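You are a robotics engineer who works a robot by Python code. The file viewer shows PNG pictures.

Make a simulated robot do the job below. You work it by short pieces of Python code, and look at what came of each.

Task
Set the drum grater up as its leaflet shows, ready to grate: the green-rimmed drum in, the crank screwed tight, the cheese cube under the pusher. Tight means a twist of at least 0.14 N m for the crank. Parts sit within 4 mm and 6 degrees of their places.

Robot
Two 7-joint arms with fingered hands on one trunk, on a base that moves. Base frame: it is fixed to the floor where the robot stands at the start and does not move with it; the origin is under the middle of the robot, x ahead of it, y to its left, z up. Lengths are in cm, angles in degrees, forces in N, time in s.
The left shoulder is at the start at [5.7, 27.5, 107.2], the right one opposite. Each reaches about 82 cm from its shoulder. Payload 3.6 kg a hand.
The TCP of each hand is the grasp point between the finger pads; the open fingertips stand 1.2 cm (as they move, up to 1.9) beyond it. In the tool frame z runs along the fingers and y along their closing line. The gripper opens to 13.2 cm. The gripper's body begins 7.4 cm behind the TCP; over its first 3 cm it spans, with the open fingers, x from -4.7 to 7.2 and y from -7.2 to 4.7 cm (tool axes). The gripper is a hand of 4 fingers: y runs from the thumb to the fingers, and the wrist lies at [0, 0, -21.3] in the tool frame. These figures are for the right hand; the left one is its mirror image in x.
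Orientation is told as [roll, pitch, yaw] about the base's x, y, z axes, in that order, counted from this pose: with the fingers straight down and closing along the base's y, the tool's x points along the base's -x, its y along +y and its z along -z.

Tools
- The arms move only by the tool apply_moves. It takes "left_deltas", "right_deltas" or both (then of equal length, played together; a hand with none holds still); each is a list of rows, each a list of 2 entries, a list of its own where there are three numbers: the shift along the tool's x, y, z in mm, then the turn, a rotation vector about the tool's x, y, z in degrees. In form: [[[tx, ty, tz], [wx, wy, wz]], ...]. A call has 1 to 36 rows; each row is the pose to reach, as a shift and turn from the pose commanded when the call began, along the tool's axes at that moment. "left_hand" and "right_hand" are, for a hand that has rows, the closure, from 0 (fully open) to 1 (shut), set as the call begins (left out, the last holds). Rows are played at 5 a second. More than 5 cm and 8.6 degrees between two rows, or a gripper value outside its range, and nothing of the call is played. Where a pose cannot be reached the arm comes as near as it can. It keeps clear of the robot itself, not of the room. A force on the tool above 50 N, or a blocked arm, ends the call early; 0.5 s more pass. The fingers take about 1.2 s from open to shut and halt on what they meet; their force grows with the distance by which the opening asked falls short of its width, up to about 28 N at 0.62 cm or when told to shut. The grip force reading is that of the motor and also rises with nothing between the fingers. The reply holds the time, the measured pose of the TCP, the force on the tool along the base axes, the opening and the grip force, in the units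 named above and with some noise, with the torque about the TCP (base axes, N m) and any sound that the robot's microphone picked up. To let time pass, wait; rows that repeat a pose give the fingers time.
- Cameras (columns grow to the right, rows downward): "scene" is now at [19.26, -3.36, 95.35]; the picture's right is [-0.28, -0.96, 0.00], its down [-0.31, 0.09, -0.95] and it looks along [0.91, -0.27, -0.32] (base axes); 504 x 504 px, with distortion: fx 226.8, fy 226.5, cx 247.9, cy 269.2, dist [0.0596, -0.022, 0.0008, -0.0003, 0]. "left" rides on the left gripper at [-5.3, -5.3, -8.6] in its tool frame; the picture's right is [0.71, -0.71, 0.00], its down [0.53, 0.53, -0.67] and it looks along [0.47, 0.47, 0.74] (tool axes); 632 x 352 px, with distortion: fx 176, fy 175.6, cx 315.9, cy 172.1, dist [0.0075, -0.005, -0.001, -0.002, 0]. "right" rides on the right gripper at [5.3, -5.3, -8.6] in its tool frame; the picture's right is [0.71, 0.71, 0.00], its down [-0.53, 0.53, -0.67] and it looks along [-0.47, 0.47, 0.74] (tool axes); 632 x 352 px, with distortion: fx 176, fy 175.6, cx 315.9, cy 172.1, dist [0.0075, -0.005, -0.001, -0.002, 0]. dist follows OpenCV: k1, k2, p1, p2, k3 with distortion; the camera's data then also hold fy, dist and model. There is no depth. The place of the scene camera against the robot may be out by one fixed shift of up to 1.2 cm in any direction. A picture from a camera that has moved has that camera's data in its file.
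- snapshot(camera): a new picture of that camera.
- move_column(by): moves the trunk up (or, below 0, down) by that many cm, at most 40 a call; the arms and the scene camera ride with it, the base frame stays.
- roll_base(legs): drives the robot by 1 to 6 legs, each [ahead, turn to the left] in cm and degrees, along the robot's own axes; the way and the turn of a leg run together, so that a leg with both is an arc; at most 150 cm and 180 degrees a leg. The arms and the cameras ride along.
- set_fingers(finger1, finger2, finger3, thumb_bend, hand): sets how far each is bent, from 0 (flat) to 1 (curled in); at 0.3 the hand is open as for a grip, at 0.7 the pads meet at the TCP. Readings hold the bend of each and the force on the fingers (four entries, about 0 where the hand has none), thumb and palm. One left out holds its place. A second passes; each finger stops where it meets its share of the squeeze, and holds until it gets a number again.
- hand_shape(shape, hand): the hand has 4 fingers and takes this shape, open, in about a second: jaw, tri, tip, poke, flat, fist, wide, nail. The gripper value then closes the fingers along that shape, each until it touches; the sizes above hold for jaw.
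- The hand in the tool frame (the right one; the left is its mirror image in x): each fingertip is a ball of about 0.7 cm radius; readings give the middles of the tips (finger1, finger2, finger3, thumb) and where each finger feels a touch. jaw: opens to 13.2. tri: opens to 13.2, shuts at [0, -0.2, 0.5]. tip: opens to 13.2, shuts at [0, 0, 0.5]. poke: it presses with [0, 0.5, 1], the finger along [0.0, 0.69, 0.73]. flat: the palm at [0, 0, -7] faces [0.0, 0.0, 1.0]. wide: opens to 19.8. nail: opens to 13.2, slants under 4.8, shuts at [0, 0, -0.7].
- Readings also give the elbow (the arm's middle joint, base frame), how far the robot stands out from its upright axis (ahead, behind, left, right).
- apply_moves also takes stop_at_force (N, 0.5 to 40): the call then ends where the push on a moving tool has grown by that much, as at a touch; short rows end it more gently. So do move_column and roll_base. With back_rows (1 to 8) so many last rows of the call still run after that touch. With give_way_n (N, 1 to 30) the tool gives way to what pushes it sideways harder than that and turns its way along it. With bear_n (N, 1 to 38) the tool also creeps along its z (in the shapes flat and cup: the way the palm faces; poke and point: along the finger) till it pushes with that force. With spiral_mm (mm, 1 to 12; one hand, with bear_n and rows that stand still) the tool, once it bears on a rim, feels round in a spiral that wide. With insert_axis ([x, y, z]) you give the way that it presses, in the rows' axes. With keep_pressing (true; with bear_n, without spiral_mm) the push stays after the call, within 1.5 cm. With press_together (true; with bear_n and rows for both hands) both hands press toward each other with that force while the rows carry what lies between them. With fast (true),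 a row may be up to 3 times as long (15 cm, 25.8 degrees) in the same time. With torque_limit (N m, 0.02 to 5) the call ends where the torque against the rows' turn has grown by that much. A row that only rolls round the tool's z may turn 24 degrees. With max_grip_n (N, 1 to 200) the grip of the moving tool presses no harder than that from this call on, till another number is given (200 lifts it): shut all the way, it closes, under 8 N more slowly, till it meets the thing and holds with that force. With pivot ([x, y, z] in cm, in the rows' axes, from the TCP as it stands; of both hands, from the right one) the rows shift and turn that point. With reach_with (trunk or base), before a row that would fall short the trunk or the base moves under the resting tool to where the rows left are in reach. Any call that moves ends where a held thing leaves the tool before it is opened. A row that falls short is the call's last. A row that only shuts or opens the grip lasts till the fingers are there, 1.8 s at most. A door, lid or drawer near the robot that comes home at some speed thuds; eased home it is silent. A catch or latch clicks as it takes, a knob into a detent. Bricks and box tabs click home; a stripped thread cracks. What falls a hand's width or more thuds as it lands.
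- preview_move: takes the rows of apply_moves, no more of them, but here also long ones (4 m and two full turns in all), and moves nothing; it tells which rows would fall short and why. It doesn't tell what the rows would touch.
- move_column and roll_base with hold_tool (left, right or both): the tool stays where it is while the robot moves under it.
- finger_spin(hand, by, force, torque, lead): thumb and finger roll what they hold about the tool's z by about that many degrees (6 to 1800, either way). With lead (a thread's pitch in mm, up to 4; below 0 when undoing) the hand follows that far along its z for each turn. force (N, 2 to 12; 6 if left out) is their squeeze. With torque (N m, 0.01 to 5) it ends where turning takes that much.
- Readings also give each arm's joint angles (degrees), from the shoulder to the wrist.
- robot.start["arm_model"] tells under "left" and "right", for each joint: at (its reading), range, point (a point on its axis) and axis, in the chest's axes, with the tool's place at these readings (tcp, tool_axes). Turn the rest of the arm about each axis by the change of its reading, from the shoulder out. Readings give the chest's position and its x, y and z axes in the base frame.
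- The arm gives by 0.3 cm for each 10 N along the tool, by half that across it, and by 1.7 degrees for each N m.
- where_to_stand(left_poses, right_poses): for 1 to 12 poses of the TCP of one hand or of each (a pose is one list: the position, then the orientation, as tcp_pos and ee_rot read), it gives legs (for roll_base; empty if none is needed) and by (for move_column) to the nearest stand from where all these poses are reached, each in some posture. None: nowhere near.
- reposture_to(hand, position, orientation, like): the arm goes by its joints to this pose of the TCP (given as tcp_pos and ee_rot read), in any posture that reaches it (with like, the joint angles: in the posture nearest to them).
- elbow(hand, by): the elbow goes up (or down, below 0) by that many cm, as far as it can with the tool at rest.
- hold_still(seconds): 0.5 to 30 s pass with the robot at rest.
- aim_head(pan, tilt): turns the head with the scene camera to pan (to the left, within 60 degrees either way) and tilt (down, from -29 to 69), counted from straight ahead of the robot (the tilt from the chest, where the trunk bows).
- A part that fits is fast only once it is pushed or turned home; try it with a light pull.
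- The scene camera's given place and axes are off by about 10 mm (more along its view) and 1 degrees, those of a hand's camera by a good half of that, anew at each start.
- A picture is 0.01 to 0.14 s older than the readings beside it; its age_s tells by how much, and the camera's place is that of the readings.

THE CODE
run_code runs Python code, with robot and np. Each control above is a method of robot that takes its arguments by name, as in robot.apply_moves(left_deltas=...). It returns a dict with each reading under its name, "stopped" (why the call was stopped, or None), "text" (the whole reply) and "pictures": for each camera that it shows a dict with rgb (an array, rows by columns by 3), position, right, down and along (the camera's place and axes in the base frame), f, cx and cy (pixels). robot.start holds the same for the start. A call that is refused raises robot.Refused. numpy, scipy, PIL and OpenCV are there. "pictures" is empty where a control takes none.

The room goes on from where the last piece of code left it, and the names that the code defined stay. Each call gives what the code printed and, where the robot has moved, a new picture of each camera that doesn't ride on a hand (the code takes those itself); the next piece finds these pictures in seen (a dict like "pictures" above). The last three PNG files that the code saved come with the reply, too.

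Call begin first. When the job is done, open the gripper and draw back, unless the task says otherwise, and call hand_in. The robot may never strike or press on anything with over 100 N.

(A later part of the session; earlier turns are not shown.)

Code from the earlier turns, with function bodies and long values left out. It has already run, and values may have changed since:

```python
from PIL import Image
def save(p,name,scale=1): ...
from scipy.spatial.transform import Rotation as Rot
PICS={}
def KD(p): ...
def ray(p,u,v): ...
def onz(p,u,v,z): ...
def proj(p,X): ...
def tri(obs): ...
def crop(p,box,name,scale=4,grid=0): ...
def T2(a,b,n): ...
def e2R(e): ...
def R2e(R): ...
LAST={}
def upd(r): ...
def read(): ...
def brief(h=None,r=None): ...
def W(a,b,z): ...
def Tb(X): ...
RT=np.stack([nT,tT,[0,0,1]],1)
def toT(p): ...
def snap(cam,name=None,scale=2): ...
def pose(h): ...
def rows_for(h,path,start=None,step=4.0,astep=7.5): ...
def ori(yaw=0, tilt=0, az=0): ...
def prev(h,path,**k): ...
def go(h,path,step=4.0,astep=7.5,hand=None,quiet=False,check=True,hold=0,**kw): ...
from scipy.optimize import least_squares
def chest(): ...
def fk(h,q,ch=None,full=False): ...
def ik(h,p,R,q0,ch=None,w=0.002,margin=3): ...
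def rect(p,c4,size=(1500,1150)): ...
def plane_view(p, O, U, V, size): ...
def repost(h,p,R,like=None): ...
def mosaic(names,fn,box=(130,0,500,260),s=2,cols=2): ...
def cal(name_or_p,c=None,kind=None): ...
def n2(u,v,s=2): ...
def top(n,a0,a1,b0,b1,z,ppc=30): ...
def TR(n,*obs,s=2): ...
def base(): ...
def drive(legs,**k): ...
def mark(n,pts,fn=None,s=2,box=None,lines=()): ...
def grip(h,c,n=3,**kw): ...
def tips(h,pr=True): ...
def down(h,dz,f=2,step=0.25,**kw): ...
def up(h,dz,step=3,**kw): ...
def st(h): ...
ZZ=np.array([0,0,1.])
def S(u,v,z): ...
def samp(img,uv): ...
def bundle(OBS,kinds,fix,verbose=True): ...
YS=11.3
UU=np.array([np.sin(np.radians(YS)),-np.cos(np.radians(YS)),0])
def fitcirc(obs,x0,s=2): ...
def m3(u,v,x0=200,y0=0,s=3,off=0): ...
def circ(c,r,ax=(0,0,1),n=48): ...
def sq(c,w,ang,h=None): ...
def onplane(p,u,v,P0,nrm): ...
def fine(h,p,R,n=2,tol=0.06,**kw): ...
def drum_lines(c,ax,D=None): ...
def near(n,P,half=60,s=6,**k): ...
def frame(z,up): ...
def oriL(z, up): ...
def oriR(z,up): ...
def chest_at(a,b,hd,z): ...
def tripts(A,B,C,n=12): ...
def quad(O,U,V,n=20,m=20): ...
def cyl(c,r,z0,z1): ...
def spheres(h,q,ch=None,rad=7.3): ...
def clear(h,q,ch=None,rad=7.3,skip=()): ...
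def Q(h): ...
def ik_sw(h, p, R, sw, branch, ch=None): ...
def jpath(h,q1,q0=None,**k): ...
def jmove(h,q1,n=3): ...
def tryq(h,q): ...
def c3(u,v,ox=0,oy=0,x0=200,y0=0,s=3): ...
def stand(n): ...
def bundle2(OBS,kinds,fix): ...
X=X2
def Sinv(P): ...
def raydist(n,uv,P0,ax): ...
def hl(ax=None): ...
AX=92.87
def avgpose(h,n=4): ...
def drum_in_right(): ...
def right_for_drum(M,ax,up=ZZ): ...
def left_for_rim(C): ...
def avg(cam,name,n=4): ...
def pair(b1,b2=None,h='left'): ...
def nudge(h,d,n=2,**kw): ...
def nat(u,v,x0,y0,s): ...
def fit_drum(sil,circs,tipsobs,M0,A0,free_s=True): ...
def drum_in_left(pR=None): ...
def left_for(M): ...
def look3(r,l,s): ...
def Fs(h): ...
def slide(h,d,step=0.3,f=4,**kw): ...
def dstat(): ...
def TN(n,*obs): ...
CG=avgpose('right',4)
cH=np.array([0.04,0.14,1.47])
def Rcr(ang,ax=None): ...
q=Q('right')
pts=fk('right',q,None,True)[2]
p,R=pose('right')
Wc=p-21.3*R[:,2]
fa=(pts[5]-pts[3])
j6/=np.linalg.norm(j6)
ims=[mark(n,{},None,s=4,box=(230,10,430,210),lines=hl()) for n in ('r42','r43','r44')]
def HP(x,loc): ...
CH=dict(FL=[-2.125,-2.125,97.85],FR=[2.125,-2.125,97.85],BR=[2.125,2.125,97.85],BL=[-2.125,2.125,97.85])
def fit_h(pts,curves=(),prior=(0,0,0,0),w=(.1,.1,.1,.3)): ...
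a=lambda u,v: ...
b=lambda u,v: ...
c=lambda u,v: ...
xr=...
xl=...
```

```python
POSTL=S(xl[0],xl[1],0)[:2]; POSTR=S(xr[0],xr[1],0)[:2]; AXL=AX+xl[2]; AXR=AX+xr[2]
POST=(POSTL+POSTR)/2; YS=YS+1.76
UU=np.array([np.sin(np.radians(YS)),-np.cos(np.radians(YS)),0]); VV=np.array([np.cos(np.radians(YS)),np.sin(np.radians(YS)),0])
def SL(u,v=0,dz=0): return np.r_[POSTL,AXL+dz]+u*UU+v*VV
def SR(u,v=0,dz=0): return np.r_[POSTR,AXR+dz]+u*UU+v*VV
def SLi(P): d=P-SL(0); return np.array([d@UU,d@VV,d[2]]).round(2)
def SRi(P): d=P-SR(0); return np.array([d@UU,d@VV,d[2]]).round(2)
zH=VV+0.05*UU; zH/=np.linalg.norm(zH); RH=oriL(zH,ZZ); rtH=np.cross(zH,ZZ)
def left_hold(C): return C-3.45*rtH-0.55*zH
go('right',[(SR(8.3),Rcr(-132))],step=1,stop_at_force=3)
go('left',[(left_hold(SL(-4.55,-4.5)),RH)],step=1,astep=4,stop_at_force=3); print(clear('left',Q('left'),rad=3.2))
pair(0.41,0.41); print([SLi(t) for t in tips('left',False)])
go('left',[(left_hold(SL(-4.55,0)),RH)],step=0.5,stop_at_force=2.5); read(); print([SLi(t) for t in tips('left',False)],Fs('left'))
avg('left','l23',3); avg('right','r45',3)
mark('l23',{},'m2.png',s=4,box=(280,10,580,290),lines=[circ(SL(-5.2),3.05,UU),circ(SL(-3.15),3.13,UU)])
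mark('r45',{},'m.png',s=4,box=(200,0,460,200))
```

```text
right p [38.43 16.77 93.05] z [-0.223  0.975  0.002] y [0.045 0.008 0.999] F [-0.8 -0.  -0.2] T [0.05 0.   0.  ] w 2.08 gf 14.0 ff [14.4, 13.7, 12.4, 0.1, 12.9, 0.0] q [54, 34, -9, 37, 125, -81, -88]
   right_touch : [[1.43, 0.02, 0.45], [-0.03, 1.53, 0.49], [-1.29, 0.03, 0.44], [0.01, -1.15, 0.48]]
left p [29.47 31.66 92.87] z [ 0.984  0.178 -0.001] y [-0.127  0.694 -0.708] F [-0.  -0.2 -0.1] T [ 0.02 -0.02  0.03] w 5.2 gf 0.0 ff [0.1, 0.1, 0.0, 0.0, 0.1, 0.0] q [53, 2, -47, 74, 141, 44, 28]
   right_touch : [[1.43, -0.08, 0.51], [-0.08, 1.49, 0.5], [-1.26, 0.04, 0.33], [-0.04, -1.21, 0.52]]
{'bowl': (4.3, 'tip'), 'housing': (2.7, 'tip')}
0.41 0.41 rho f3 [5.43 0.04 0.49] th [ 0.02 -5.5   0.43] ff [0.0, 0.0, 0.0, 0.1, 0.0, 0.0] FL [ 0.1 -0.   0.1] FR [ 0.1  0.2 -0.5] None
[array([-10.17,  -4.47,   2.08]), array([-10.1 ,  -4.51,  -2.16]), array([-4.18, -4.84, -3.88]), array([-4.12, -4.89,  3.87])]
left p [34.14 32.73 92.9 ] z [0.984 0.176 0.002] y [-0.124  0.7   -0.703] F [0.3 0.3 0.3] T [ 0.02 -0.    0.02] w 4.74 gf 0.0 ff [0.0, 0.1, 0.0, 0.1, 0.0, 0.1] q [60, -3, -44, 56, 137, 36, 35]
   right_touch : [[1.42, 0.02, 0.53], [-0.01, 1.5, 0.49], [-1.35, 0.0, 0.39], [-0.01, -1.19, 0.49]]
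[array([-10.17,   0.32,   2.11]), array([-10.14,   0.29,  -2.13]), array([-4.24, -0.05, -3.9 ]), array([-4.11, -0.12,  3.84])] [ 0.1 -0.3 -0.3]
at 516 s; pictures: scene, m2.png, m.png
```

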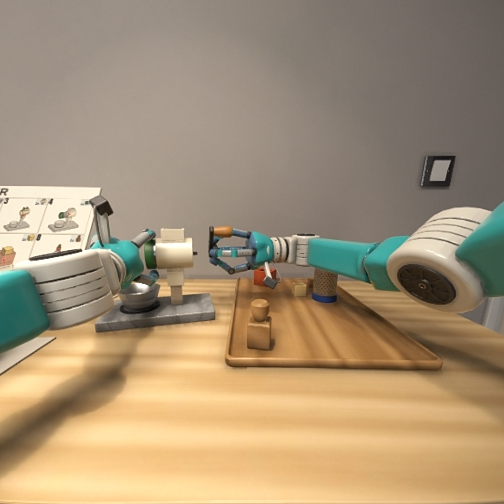

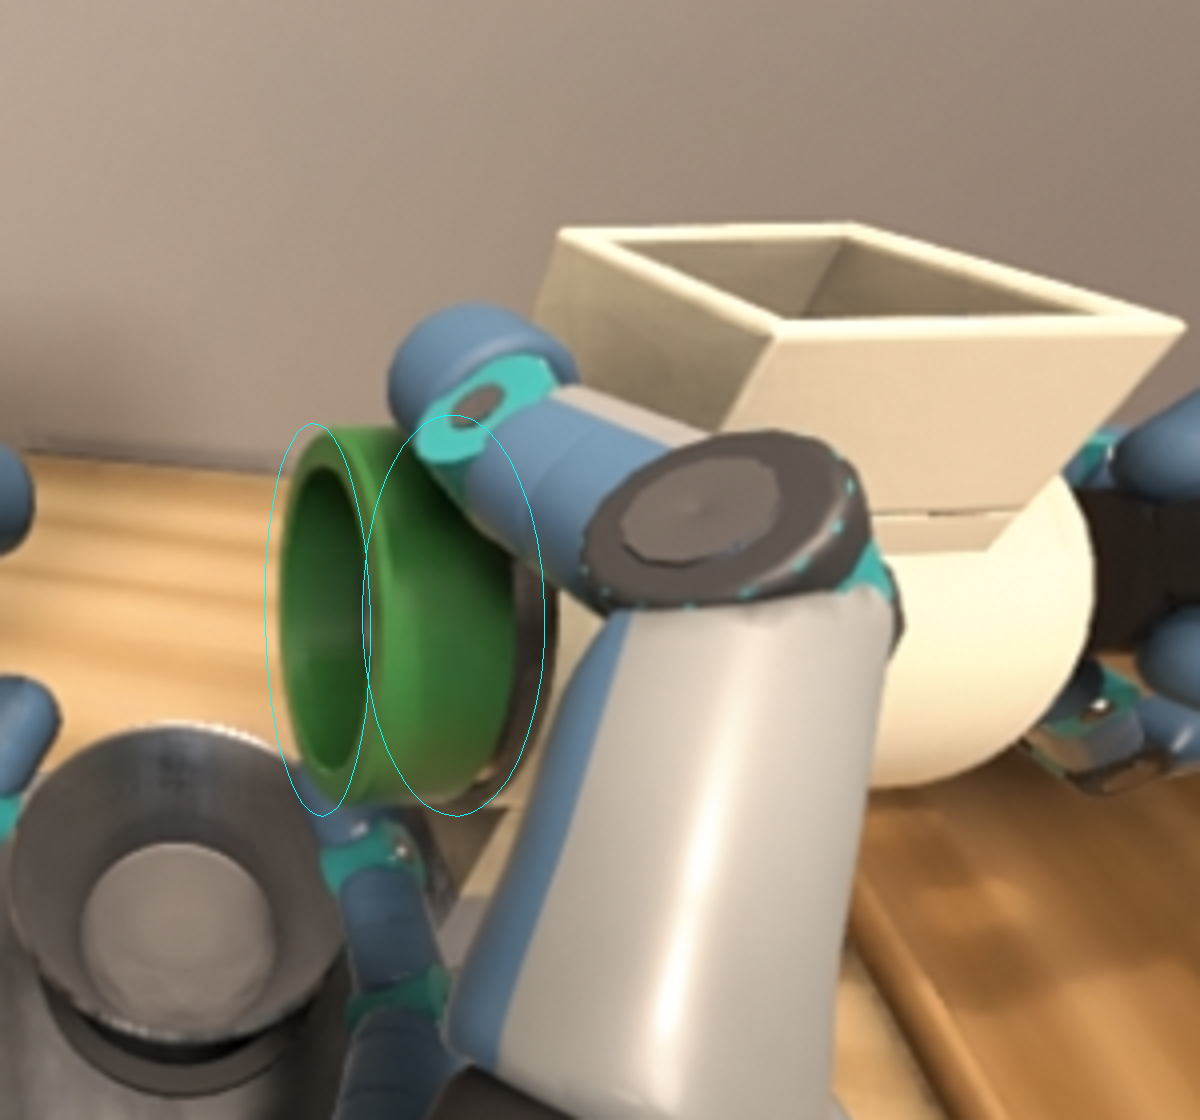

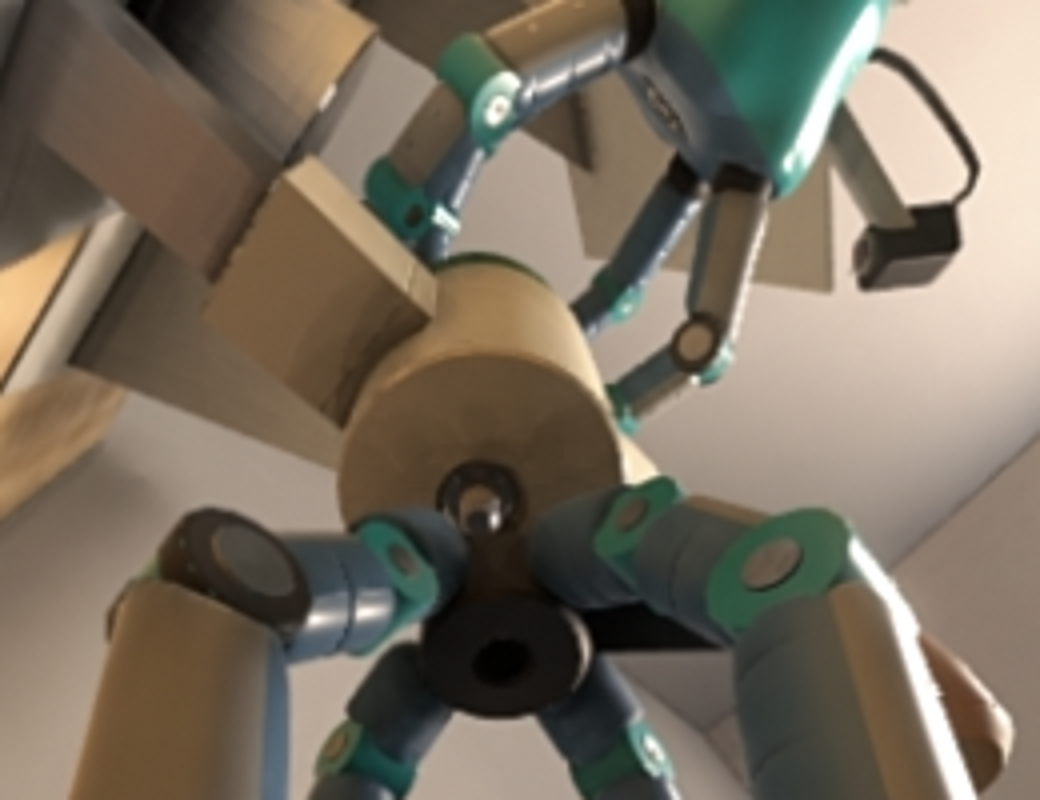

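```python
slide('left',UU*0.15+VV*0.08,step=0.1,f=3)
pair(0.44,0.435); pair(0.465,0.45); pair(0.485,0.455); print([SLi(t) for t in tips('left',False)],Fs('left'))
s=slide('left',UU*0.9,step=0.06,f=2.2); print([SLi(t) for t in tips('left',False)],Fs('left'),LAST['left_finger forces'])
avg('left','l23',3); avg('right','r45',3); avg('scene','s20',3)
mark('l23',{},'m2.png',s=4,box=(280,10,580,290),lines=[circ(SL(-4.7),3.05,UU),circ(SL(-3.15),3.13,UU)])
crop(PICS['s20'],(130,210,260,300),'m.png',9)
```

```text
0.44 0.435 rho f3 [5.01 0.08 0.51] th [ 0.04 -5.22  0.47] ff [0.1, 0.0, 0.2, 0.1, 0.1, 0.0] FL [ 0.1 -0.2 -0.3] FR [-0.4  0.  -0.2] None
0.465 0.45 rho f3 [ 4.67 -0.02  0.6 ] th [-0.03 -4.81  0.56] ff [0.0, 0.0, 7.6, 0.1, 7.1, 0.0] FL [-0.3 -0.2  0.3] FR [-0.3 -0.4 -0.2] [None, None, [4.4, -0.26, 0.61], [0.32, -4.55, 0.34]]
0.485 0.455 rho f3 [ 4.61 -0.01  0.48] th [-0.01 -4.8   0.64] ff [0.0, 0.1, 9.7, 0.0, 9.3, 0.0] FL [ 0.1 -0.2 -0.2] FR [-0.1  0.4 -0.4] [None, None, [4.35, -0.37, 0.53], [0.24, -4.53, 0.38]]
[array([-10.13,   0.51,   1.96]), array([-10.11,   0.48,  -2.28]), array([-4.75,  0.16, -3.44]), array([-4.57,  0.31,  3.21])] [ 0.2  0.1 -0.2]
   stopped in row 16 (left hand): the force on the tool changed by as much as was asked; the commanded pose now lies on the row's line, as far along as the tool got {}
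[array([-9.37,  0.41,  2.14]), array([-9.33,  0.39, -2.1 ]), array([-4.  ,  0.06, -3.2 ]), array([-3.69, -0.02,  3.55])] [-1.   0.2  0.4] [0.0, 0.0, 8.6, 0.1, 8.9, 0.0]
at 528 s; pictures: scene, m2.png, m.png
```

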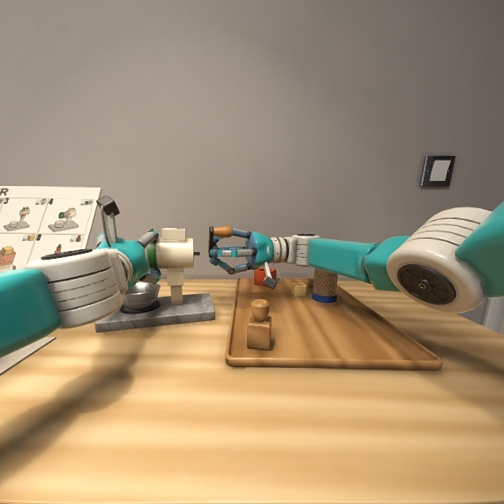

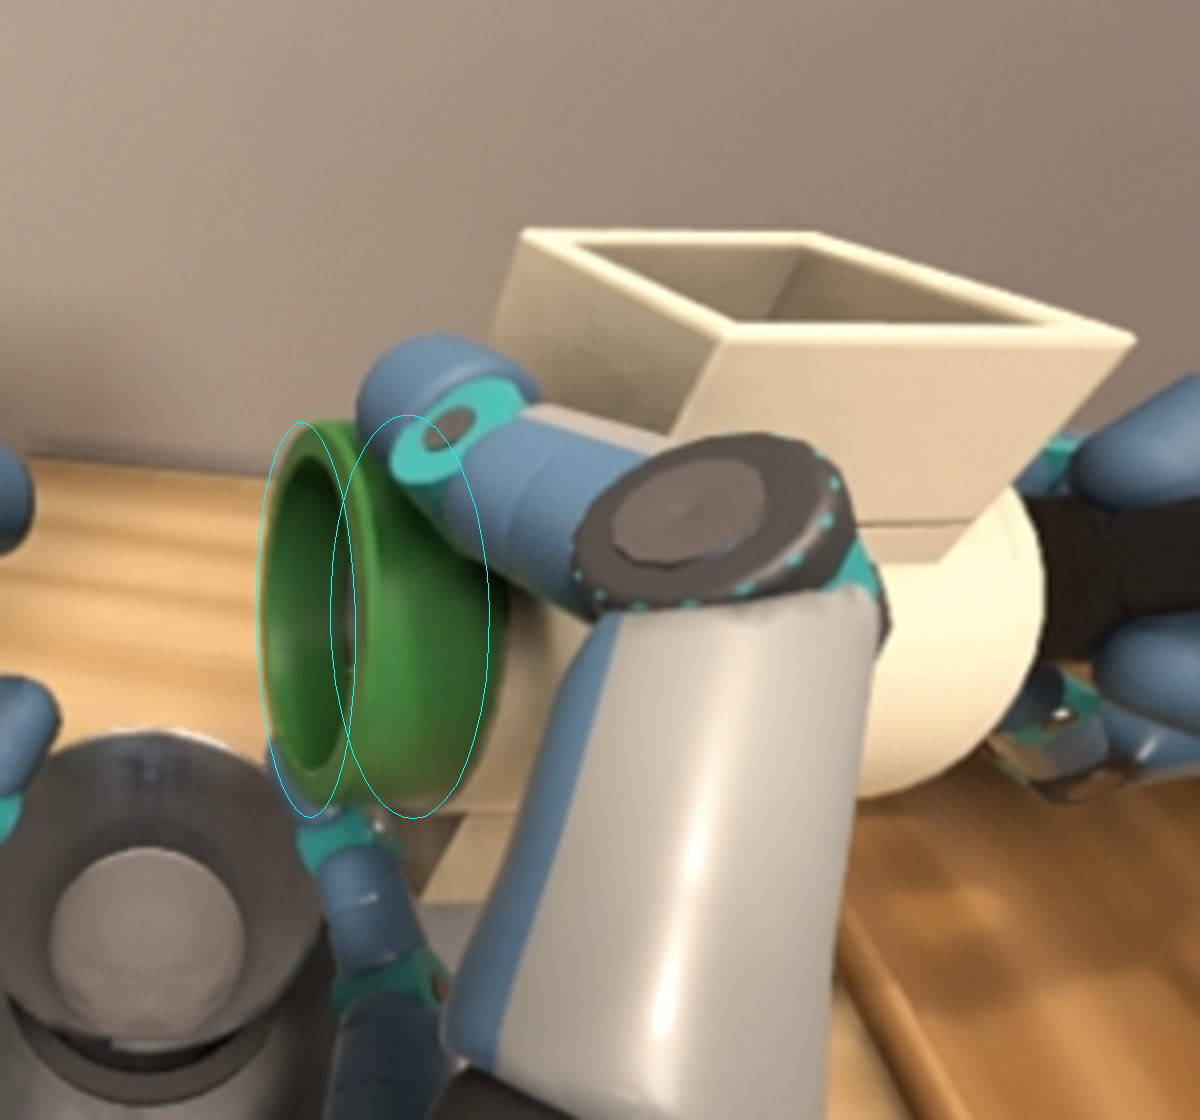

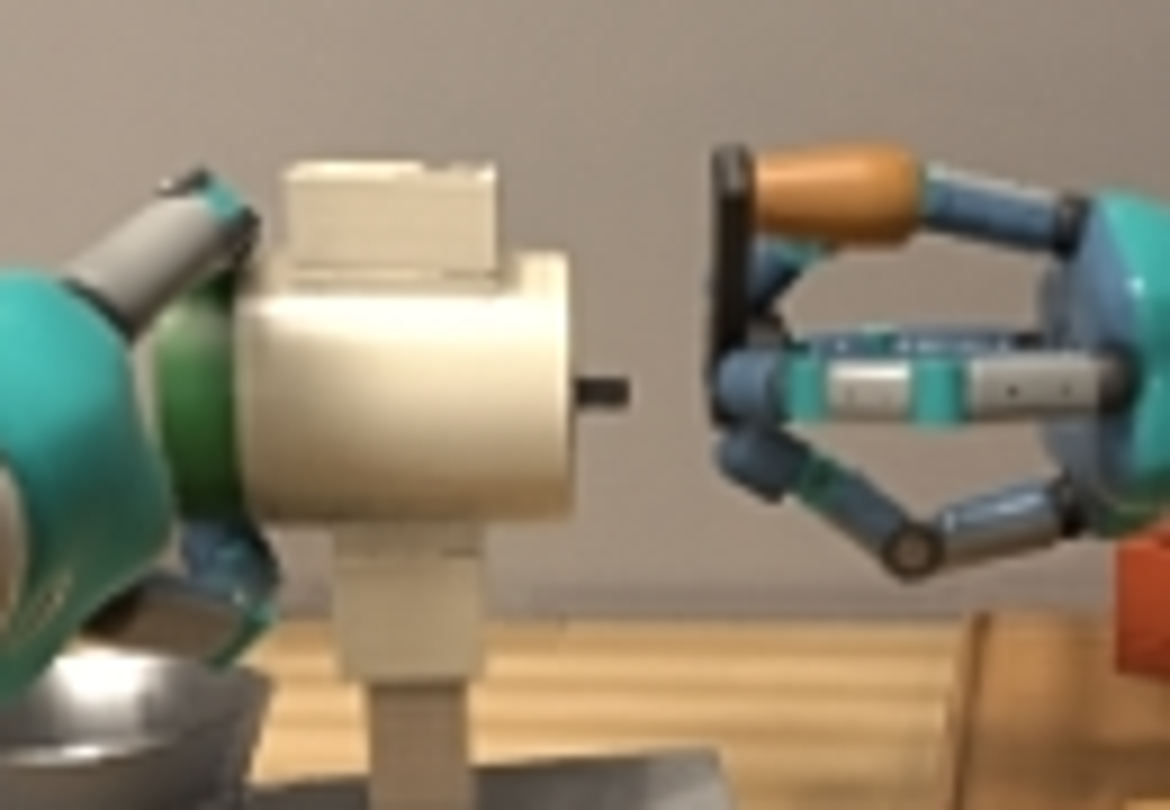

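```python
def roll(ang,adv=0,step=12,**kw):
    # turn about the crank's axis by ang (deg), advancing adv cm along tool z
    n=max(1,int(np.ceil(abs(ang)/step))); piv=np.array([cH[0],cH[1],0]); rows=[]
    for i in range(1,n+1):
        a=ang*i/n; Rz=Rot.from_euler('z',a,degrees=True).as_matrix(); t=piv-Rz@piv+[0,0,adv*i/n]
        rows.append([(t*10).tolist(),[0,0,a]])
    r=upd(robot.apply_moves(right_deltas=rows,**kw))
    extra={k:r[k] for k in r if k not in robot.start and 'mean force' not in k and 'joints allow' not in k and not k.startswith('stopped') and 'touch' not in k}
    if r['stopped'] or extra: print('  ',r['stopped'],extra)
    return r
def hubstat(n=2):
    p,R=avgpose('right',n); Tq=RT.T@np.array(LAST['right_wrist_torque']); Tl=RT.T@np.array(LAST['left_wrist_torque'])
    print('hub',SRi(p+R@cH),'ax(v,z)deg',np.degrees([R[:,2]@VV,R[2,2]]).round(1),'FR',Fs('right'),'TuR',(Tq@UU).round(2),'FL',Fs('left'),'TuL',(Tl@UU).round(2),'q7',LAST['right_joint angles'][6],'Lff',LAST['left_finger forces'][2::2],'Ltips u',[SLi(t)[0] for t in tips('left',False)[2:]])
def hubview(n):
    avg('right',n,4); p=cal(n); pr,R=avgpose('right',2)
    # hub axis in the camera frame comes from the fixed mounting, not from the noisy pose
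    cam=PICS[n]; Acam=np.stack([cam['right'],cam['down'],cam['along']],1)
    At=np.array([[.7071,.7071,0],[-.525,.525,-.67],[-.474,.474,.742]]).T; At=Rot.from_matrix(At).as_matrix()
    Rt=Acam@At.T; pt=cam['position']-Rt@[5.3,-5.3,-8.6]
    L=[pt+np.array([[cH[0],cH[1],z] for z in np.linspace(-.1,5,8)])@Rt.T,circ(pt+Rt@[cH[0],cH[1],-0.08],1.3,Rt[:,2])]
    return mark(n,{},None,s=7,box=(270,80,380,190),lines=L)
hubstat()
roll(42); hubstat(); i1=hubview('r46')
roll(90); hubstat(); i2=hubview('r47')
Image.fromarray(np.hstack([i1,i2])).save('m.png')
```

```text
hub [ 6.8  -0.01  0.05] ax(v,z)deg [0.2 0.1] FR [ 0.1  0.3 -0.3] TuR 0.0 FL [-1.   0.3  0.3] TuL 0.0 q7 -87.4 Lff [9.8, 10.0] Ltips u [np.float64(-3.87), np.float64(-3.74)]
hub [6.83 0.14 0.1 ] ax(v,z)deg [0.1 0.1] FR [ 0.5 -0.1 -0.4] TuR 0.0 FL [-0.7 -0.2  0.1] TuL -0.01 q7 -45.5 Lff [9.8, 9.7] Ltips u [np.float64(-3.88), np.float64(-3.72)]
hub [6.76 0.12 0.18] ax(v,z)deg [-0.  0.] FR [ 0.2  0.1 -0.1] TuR -0.03 FL [-0.8 -0.3  0.2] TuL -0.01 q7 43.0 Lff [9.8, 9.9] Ltips u [np.float64(-3.88), np.float64(-3.72)]
at 536 s; pictures: scene, m.png
```

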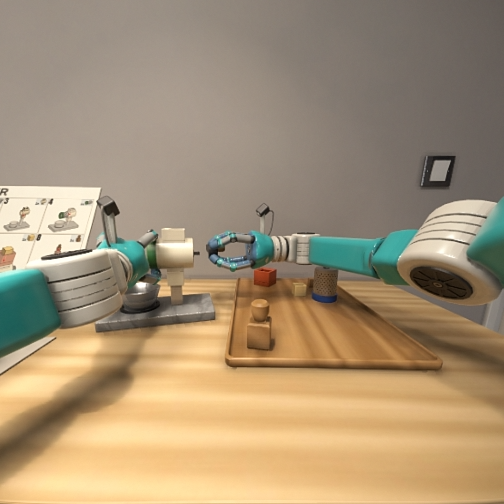

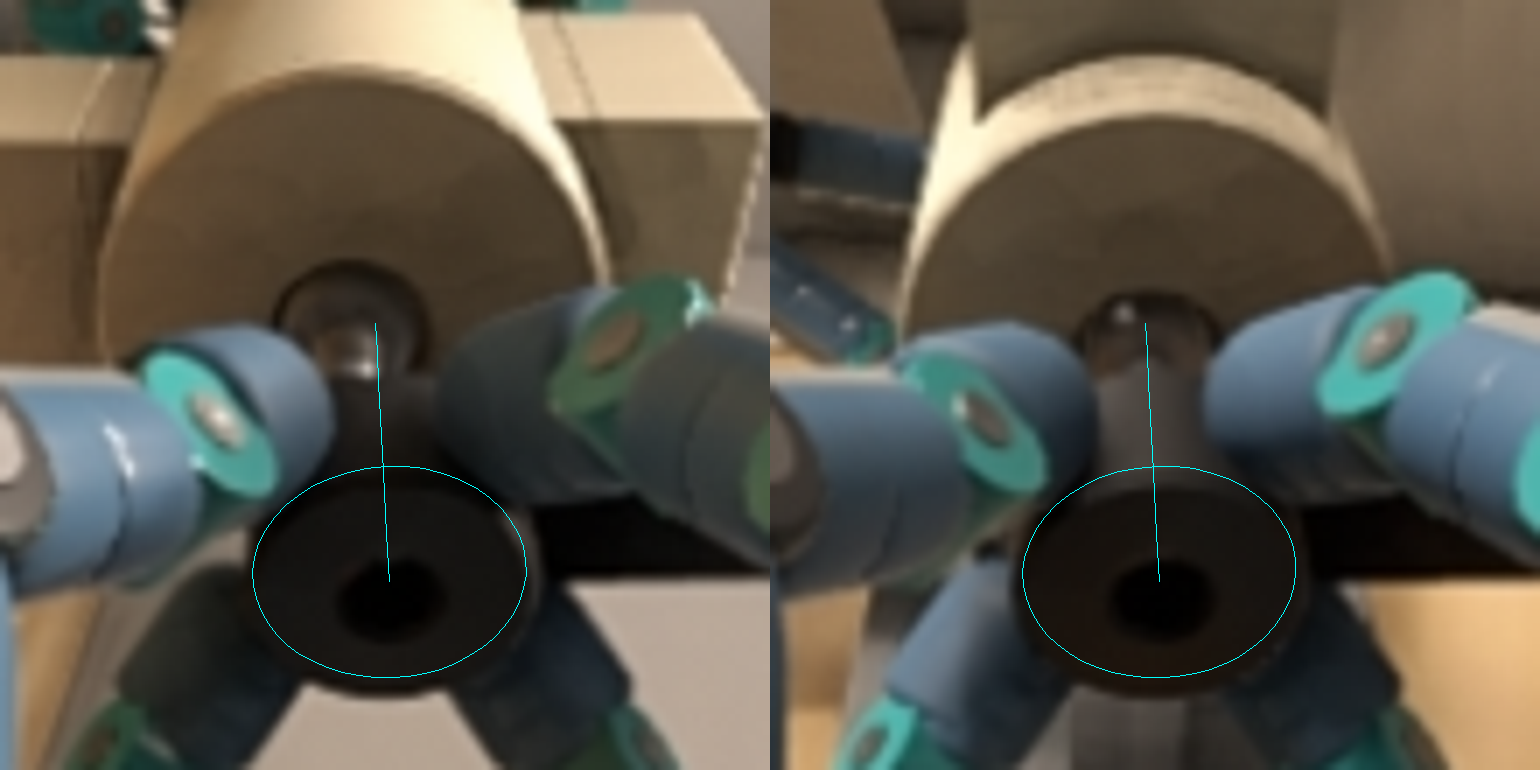

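```python
SH=np.array([0.12,-0.23])
def hub_to(u,n=2,f=3):
    for i in range(n):
        p,R=avgpose('right',3); e=SR(u,*SH)-(p+R@cH)
        if np.linalg.norm(e)<0.05: break
        slide('right',e,step=0.3,f=f)
    hubstat(3)
roll(-90); hub_to(6.3); i1=hubview('r46')
roll(-42); hub_to(5.7); i2=hubview('r47')
Image.fromarray(np.hstack([i1,i2])).save('m.png')
avg('scene','s20',3); crop(PICS['s20'],(150,215,250,290),'m2.png',10)
```

```text
hub [ 6.41  0.13 -0.26] ax(v,z)deg [0.1 0. ] FR [ 0.4 -0.3 -0.4] TuR 0.0 FL [-0.5  0.   0.6] TuL 0.0 q7 -46.7 Lff [9.9, 9.7] Ltips u [np.float64(-3.88), np.float64(-3.72)]
hub [ 5.88  0.22 -0.09] ax(v,z)deg [0.1 0. ] FR [ 0.1  0.1 -0.1] TuR 0.02 FL [-0.7  0.3  0.1] TuL -0.01 q7 -87.9 Lff [9.8, 9.8] Ltips u [np.float64(-3.88), np.float64(-3.72)]
at 557 s; pictures: scene, m.png, m2.png
```

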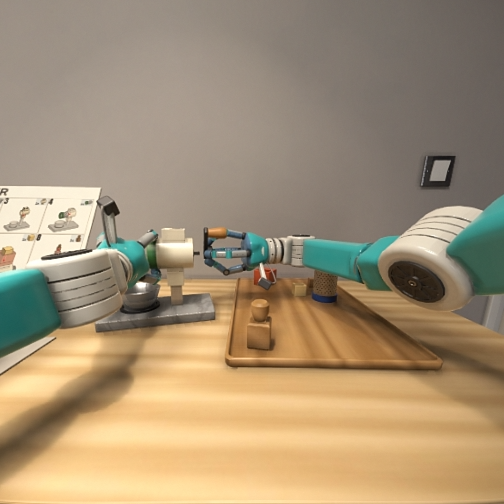

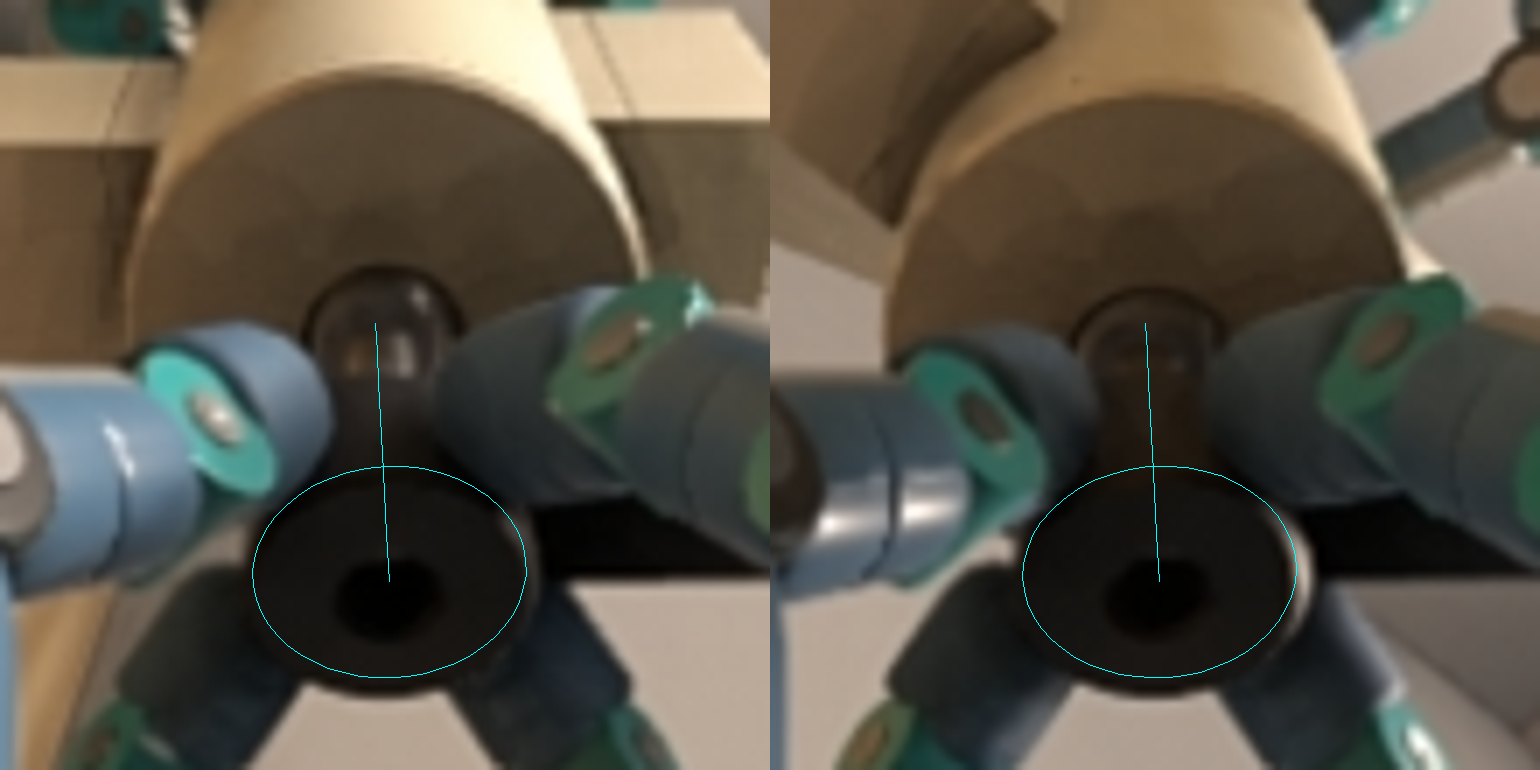

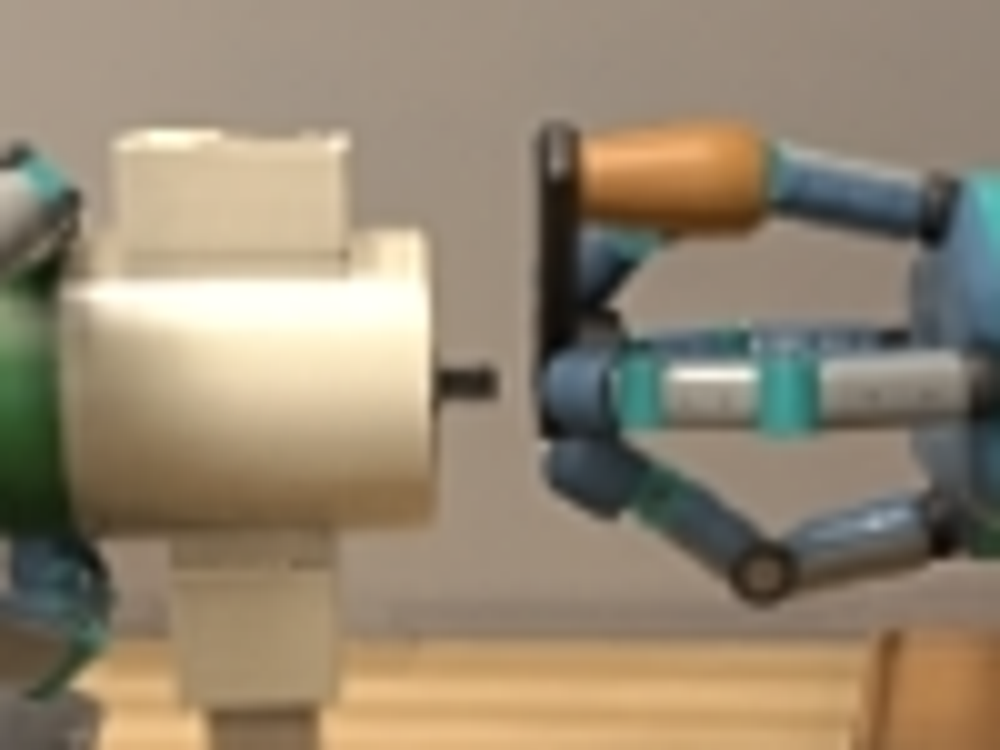

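```python
slide('right',-VV*0.08-ZZ*0.13-UU*0.4,step=0.15,f=3); hubstat(3)
avg('scene','s20',3); crop(PICS['s20'],(170,230,230,275),'m2.png',14)
s=slide('right',-UU*1.2,step=0.07,f=2.5); hubstat(3)
avg('scene','s21',3); crop(PICS['s21'],(170,230,230,275),'m3.png',14)
hubview('r46').save('m.png')
```

```text
hub [ 5.49  0.1  -0.21] ax(v,z)deg [0.1 0. ] FR [-0.3 -0.2 -0.4] TuR 0.03 FL [-0.7  0.1 -0.4] TuL -0.02 q7 -87.8 Lff [9.7, 9.7] Ltips u [np.float64(-3.88), np.float64(-3.72)]
hub [ 4.3   0.11 -0.25] ax(v,z)deg [0.1 0. ] FR [ 0.1 -0.1 -0. ] TuR 0.0 FL [-0.8  0.3 -0.2] TuL -0.0 q7 -87.7 Lff [9.6, 9.7] Ltips u [np.float64(-3.88), np.float64(-3.72)]
at 567 s; pictures: scene, m2.png, m3.png, m.png
```

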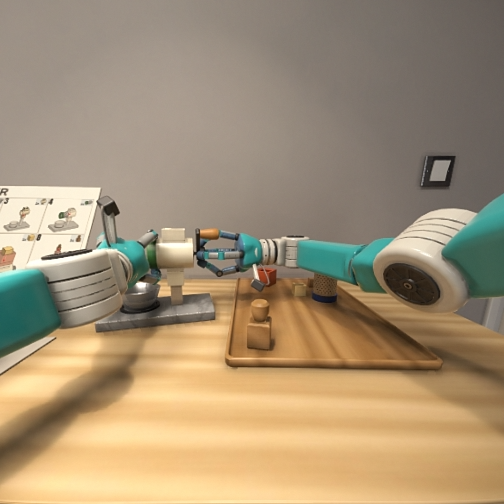

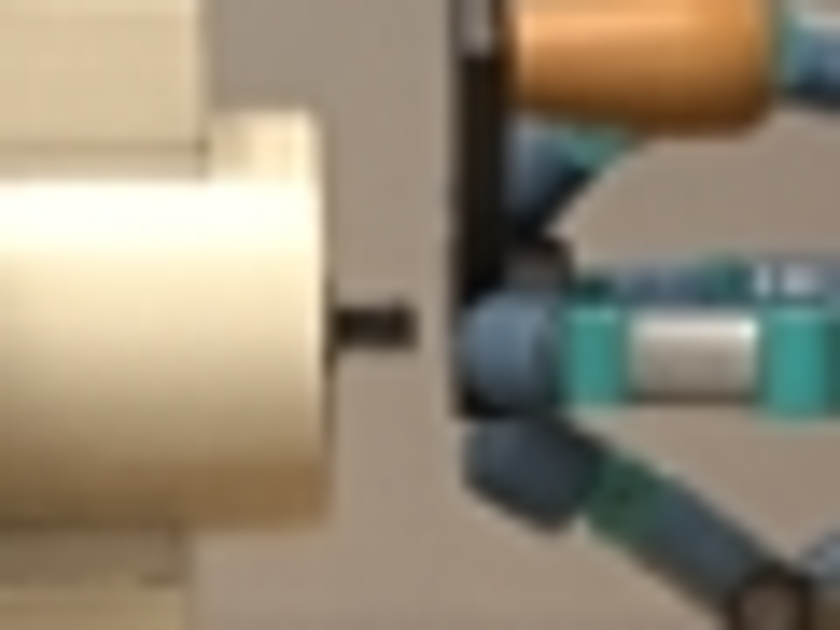

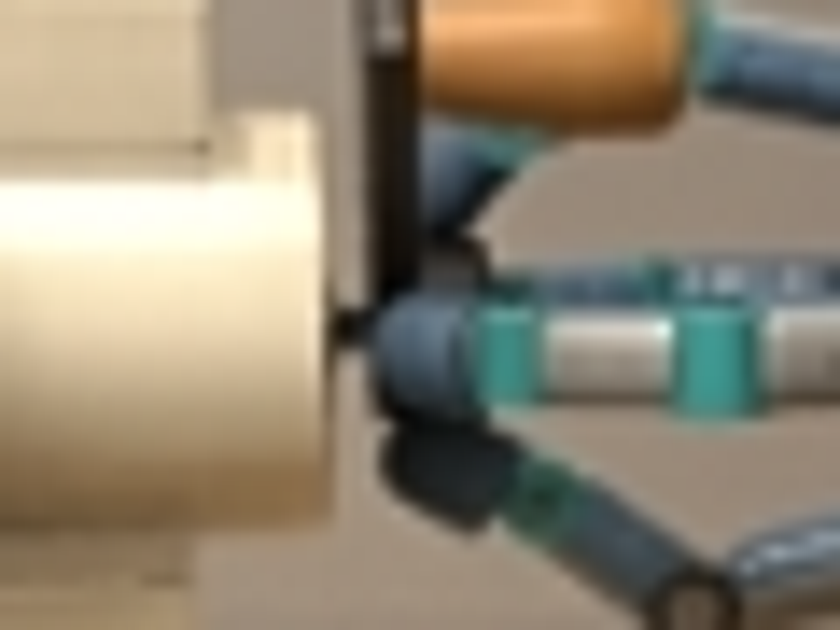

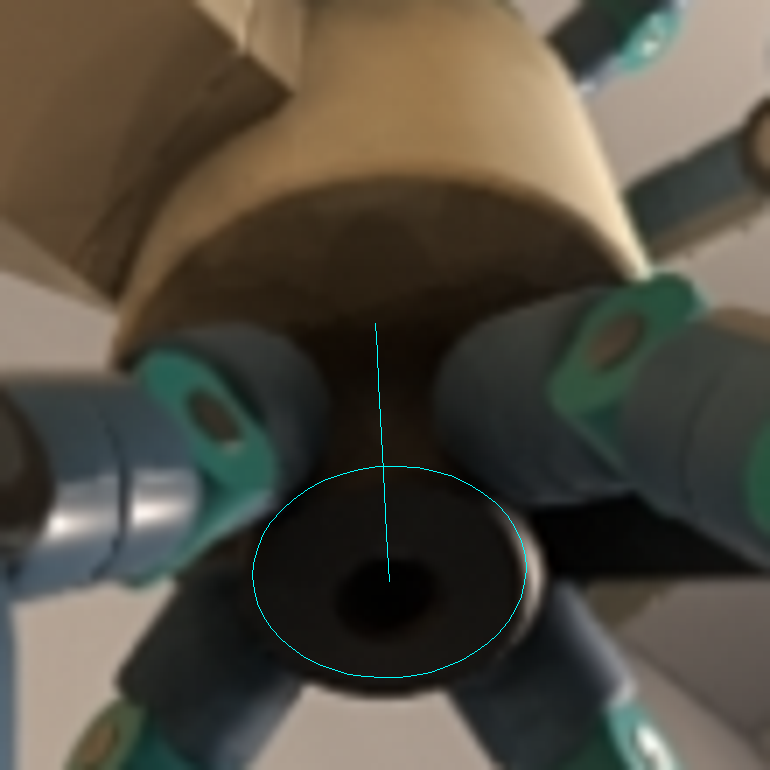

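```python
s=slide('right',-UU*0.7,step=0.05,f=2.2); hubstat(3)
avg('scene','s21',3); crop(PICS['s21'],(170,230,230,275),'m3.png',14)
```

```text
stopped in row 9 (right hand): the force on the tool changed by as much as was asked; the commanded pose now lies on the row's line, as far along as the tool got {}
hub [ 3.96 -0.01 -0.29] ax(v,z)deg [0.1 0. ] FR [1.1 0.4 1.9] TuR -0.0 FL [-1.1  0.5 -0.1] TuL -0.01 q7 -87.6 Lff [10.0, 9.9] Ltips u [np.float64(-3.87), np.float64(-3.71)]
at 571 s; pictures: scene, m3.png
```

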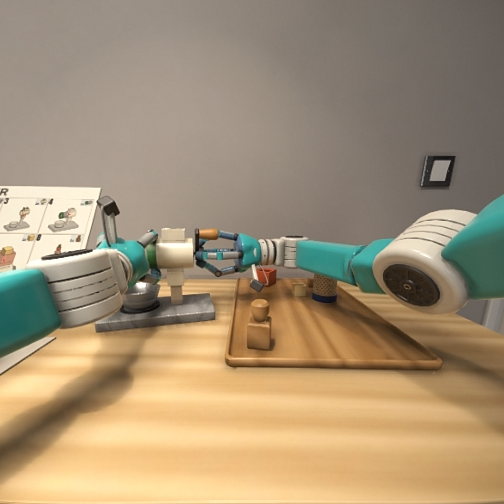

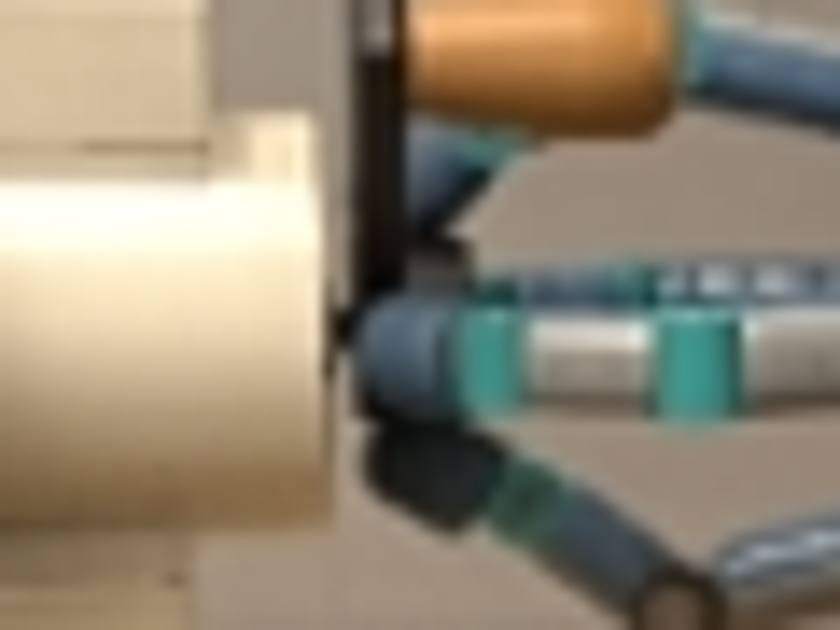

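```python
slide('right',ZZ*0.05,step=0.05,f=3); hubstat()
def gap(n='s21',fn=None):
    avg('scene',n,3); im=Image.fromarray(PICS[n]['rgb'].astype(np.uint8)).crop((165,215,230,290)).resize((520,600),Image.BICUBIC); return im
ims=[gap()]
for i in range(2):
    r=roll(60,step=8,bear_n=2,torque_limit=0.18); hubstat(); ims.append(gap())
    if r['stopped']: break
Image.fromarray(np.hstack(ims)).save('m.png')
```

```text
hub [ 4.01  0.09 -0.28] ax(v,z)deg [0.1 0. ] FR [ 0.4 -0.8  0.1] TuR 0.01 FL [-0.8  0.3 -0. ] TuL -0.01 q7 -87.7 Lff [10.0, 9.7] Ltips u [np.float64(-3.88), np.float64(-3.72)]
hub [ 3.88  0.12 -0.15] ax(v,z)deg [0.1 0. ] FR [ 1.7 -0.7 -0.2] TuR 0.02 FL [-1.5  0.3 -0.3] TuL -0.02 q7 -27.5 Lff [10.3, 9.8] Ltips u [np.float64(-3.88), np.float64(-3.72)]
hub [ 4.02  0.1  -0.29] ax(v,z)deg [0.2 0.1] FR [ 2.5 -0.4  1.6] TuR 0.01 FL [-1.6  0.1 -0.2] TuL -0.0 q7 31.9 Lff [10.2, 10.1] Ltips u [np.float64(-3.89), np.float64(-3.73)]
at 580 s; pictures: scene, m.png
```

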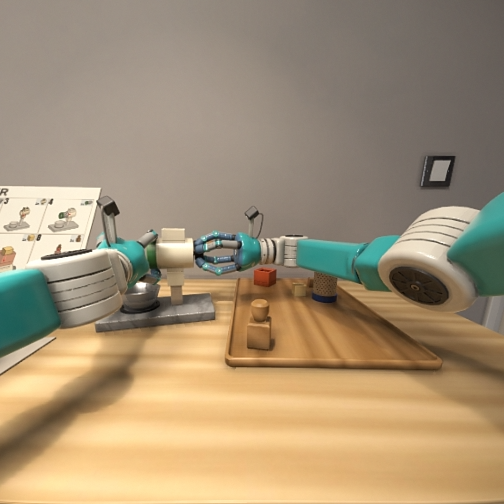

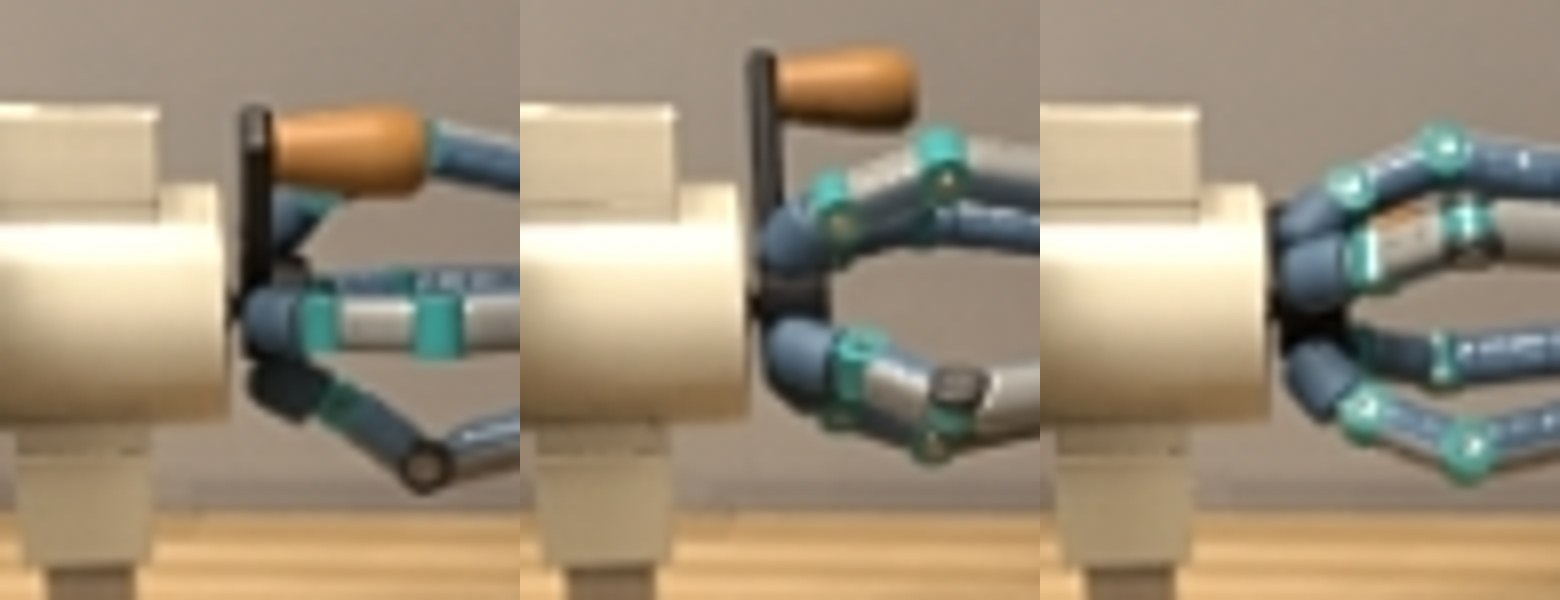

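```python
ims=[]
for a in (60,62):
    r=roll(a,step=8,bear_n=2,torque_limit=0.18); hubstat(); ims.append(gap())
    if r['stopped']: break
s=slide('right',UU*0.3,step=0.03,f=4); hubstat(); ims.append(gap())
Image.fromarray(np.hstack(ims)).save('m.png')
```

```text
hub [ 3.88 -0.02 -0.2 ] ax(v,z)deg [ 0.4 -0.1] FR [1.5 0.1 1.4] TuR 0.01 FL [-1.8 -0.2  0.3] TuL -0.01 q7 91.3 Lff [10.1, 10.2] Ltips u [np.float64(-3.88), np.float64(-3.72)]
hub [ 3.88  0.14 -0.11] ax(v,z)deg [ 0.3 -0.2] FR [ 1.7 -0.6 -0.7] TuR 0.02 FL [-1.4  0.2 -0.1] TuL -0.03 q7 151.9 Lff [10.3, 10.2] Ltips u [np.float64(-3.87), np.float64(-3.73)]
hub [ 3.89  0.01 -0.26] ax(v,z)deg [ 0.3 -0.2] FR [-2.3 -0.1 -1.5] TuR 0.01 FL [0.1 0.1 0.3] TuL -0.01 q7 152.0 Lff [9.3, 9.9] Ltips u [np.float64(-3.86), np.float64(-3.72)]
at 590 s; pictures: scene, m.png
```

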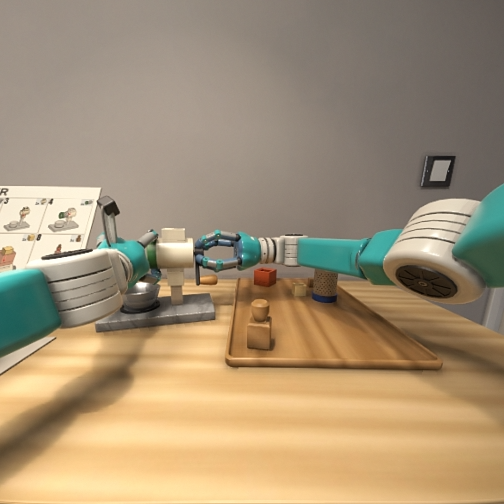

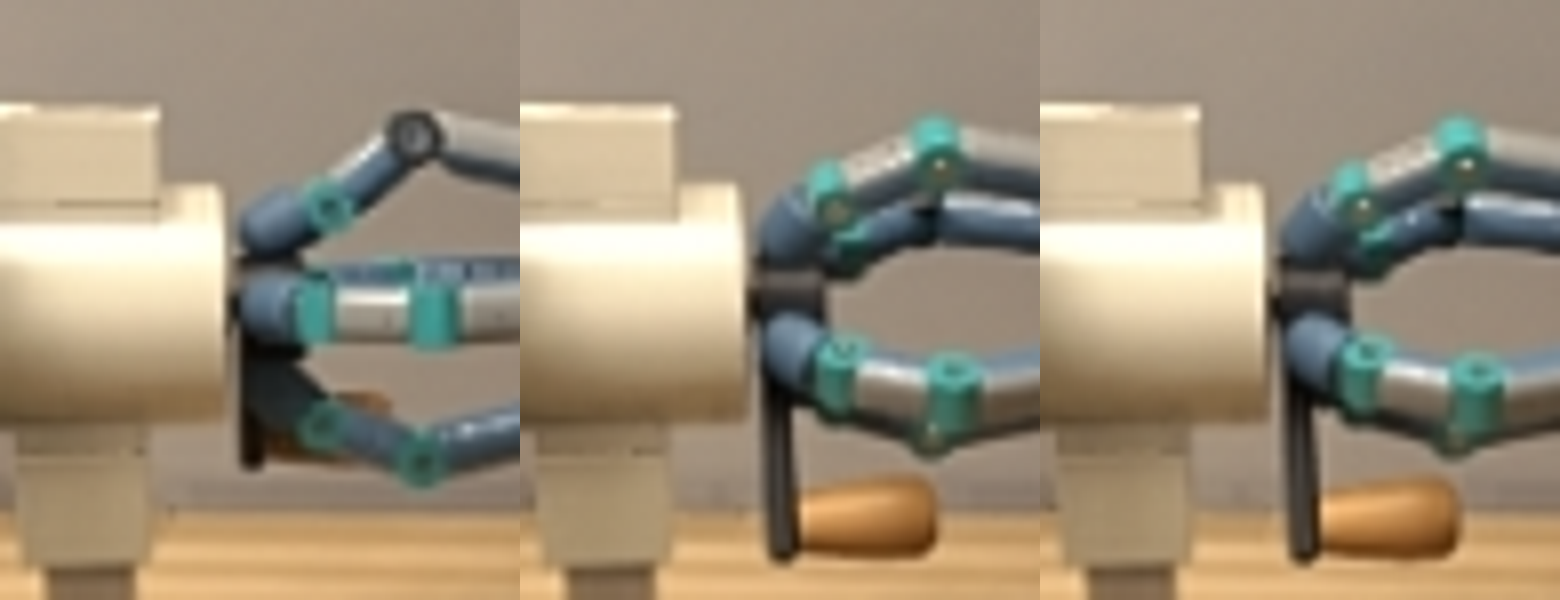

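```python
slide('right',-UU*0.13+ZZ*0.04,step=0.05,f=4); hubstat()
pG,RG=avgpose('right',4)
grip('right',0.72,n=4)
slide('right',UU*2.2,step=0.3,f=3); hubstat()
roll(-200,step=15,stop_at_force=3); hubstat()
avg('right','r48',4); 
def ang_marks(u=4.3,r=5.8):
    return {str(a):SR(u,SH[0]+r*np.sin(np.radians(a)),SH[1]+r*np.cos(np.radians(a))) for a in range(0,360,10)}
mark('r48',ang_marks(8.05),'m.png',s=3,box=(130,30,500,300))
gap().save('m2.png')
```

```text
hub [ 3.85  0.13 -0.16] ax(v,z)deg [ 0.3 -0.2] FR [-0.2 -0.2 -0.9] TuR 0.04 FL [-0.7 -0.  -0.3] TuL -0.0 q7 152.1 Lff [9.8, 9.7] Ltips u [np.float64(-3.86), np.float64(-3.72)]
right p [37.95 19.72 93.08] z [-0.221  0.975 -0.004] y [-0.881 -0.201 -0.427] Fm [ 0.1 -0.2 -0.2] T [0.   0.02 0.01] w 3.67 gf 0.1 ff [0.0, 0.0, 0.0, 0.0, 0.1, 0.0] q [56, 35, -22, 38, 136, -75, 152]
   left_touch : [None, None, [4.3, -0.27, 0.48], [0.34, -4.53, 0.35]]
hub [ 6.06  0.2  -0.19] ax(v,z)deg [ 0.3 -0.2] FR [ 0.2  0.2 -0.2] TuR 0.01 FL [-0.6 -0.   0.1] TuL -0.03 q7 151.7 Lff [9.9, 9.7] Ltips u [np.float64(-3.86), np.float64(-3.71)]
hub [ 6.01  0.17 -0.27] ax(v,z)deg [-0.  -0.1] FR [ 0.  -0.1 -0.1] TuR 0.03 FL [-0.4 -0.5  0. ] TuL -0.03 q7 -44.7 Lff [9.7, 9.5] Ltips u [np.float64(-3.86), np.float64(-3.71)]
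at 605 s; pictures: scene, m.png, m2.png
```

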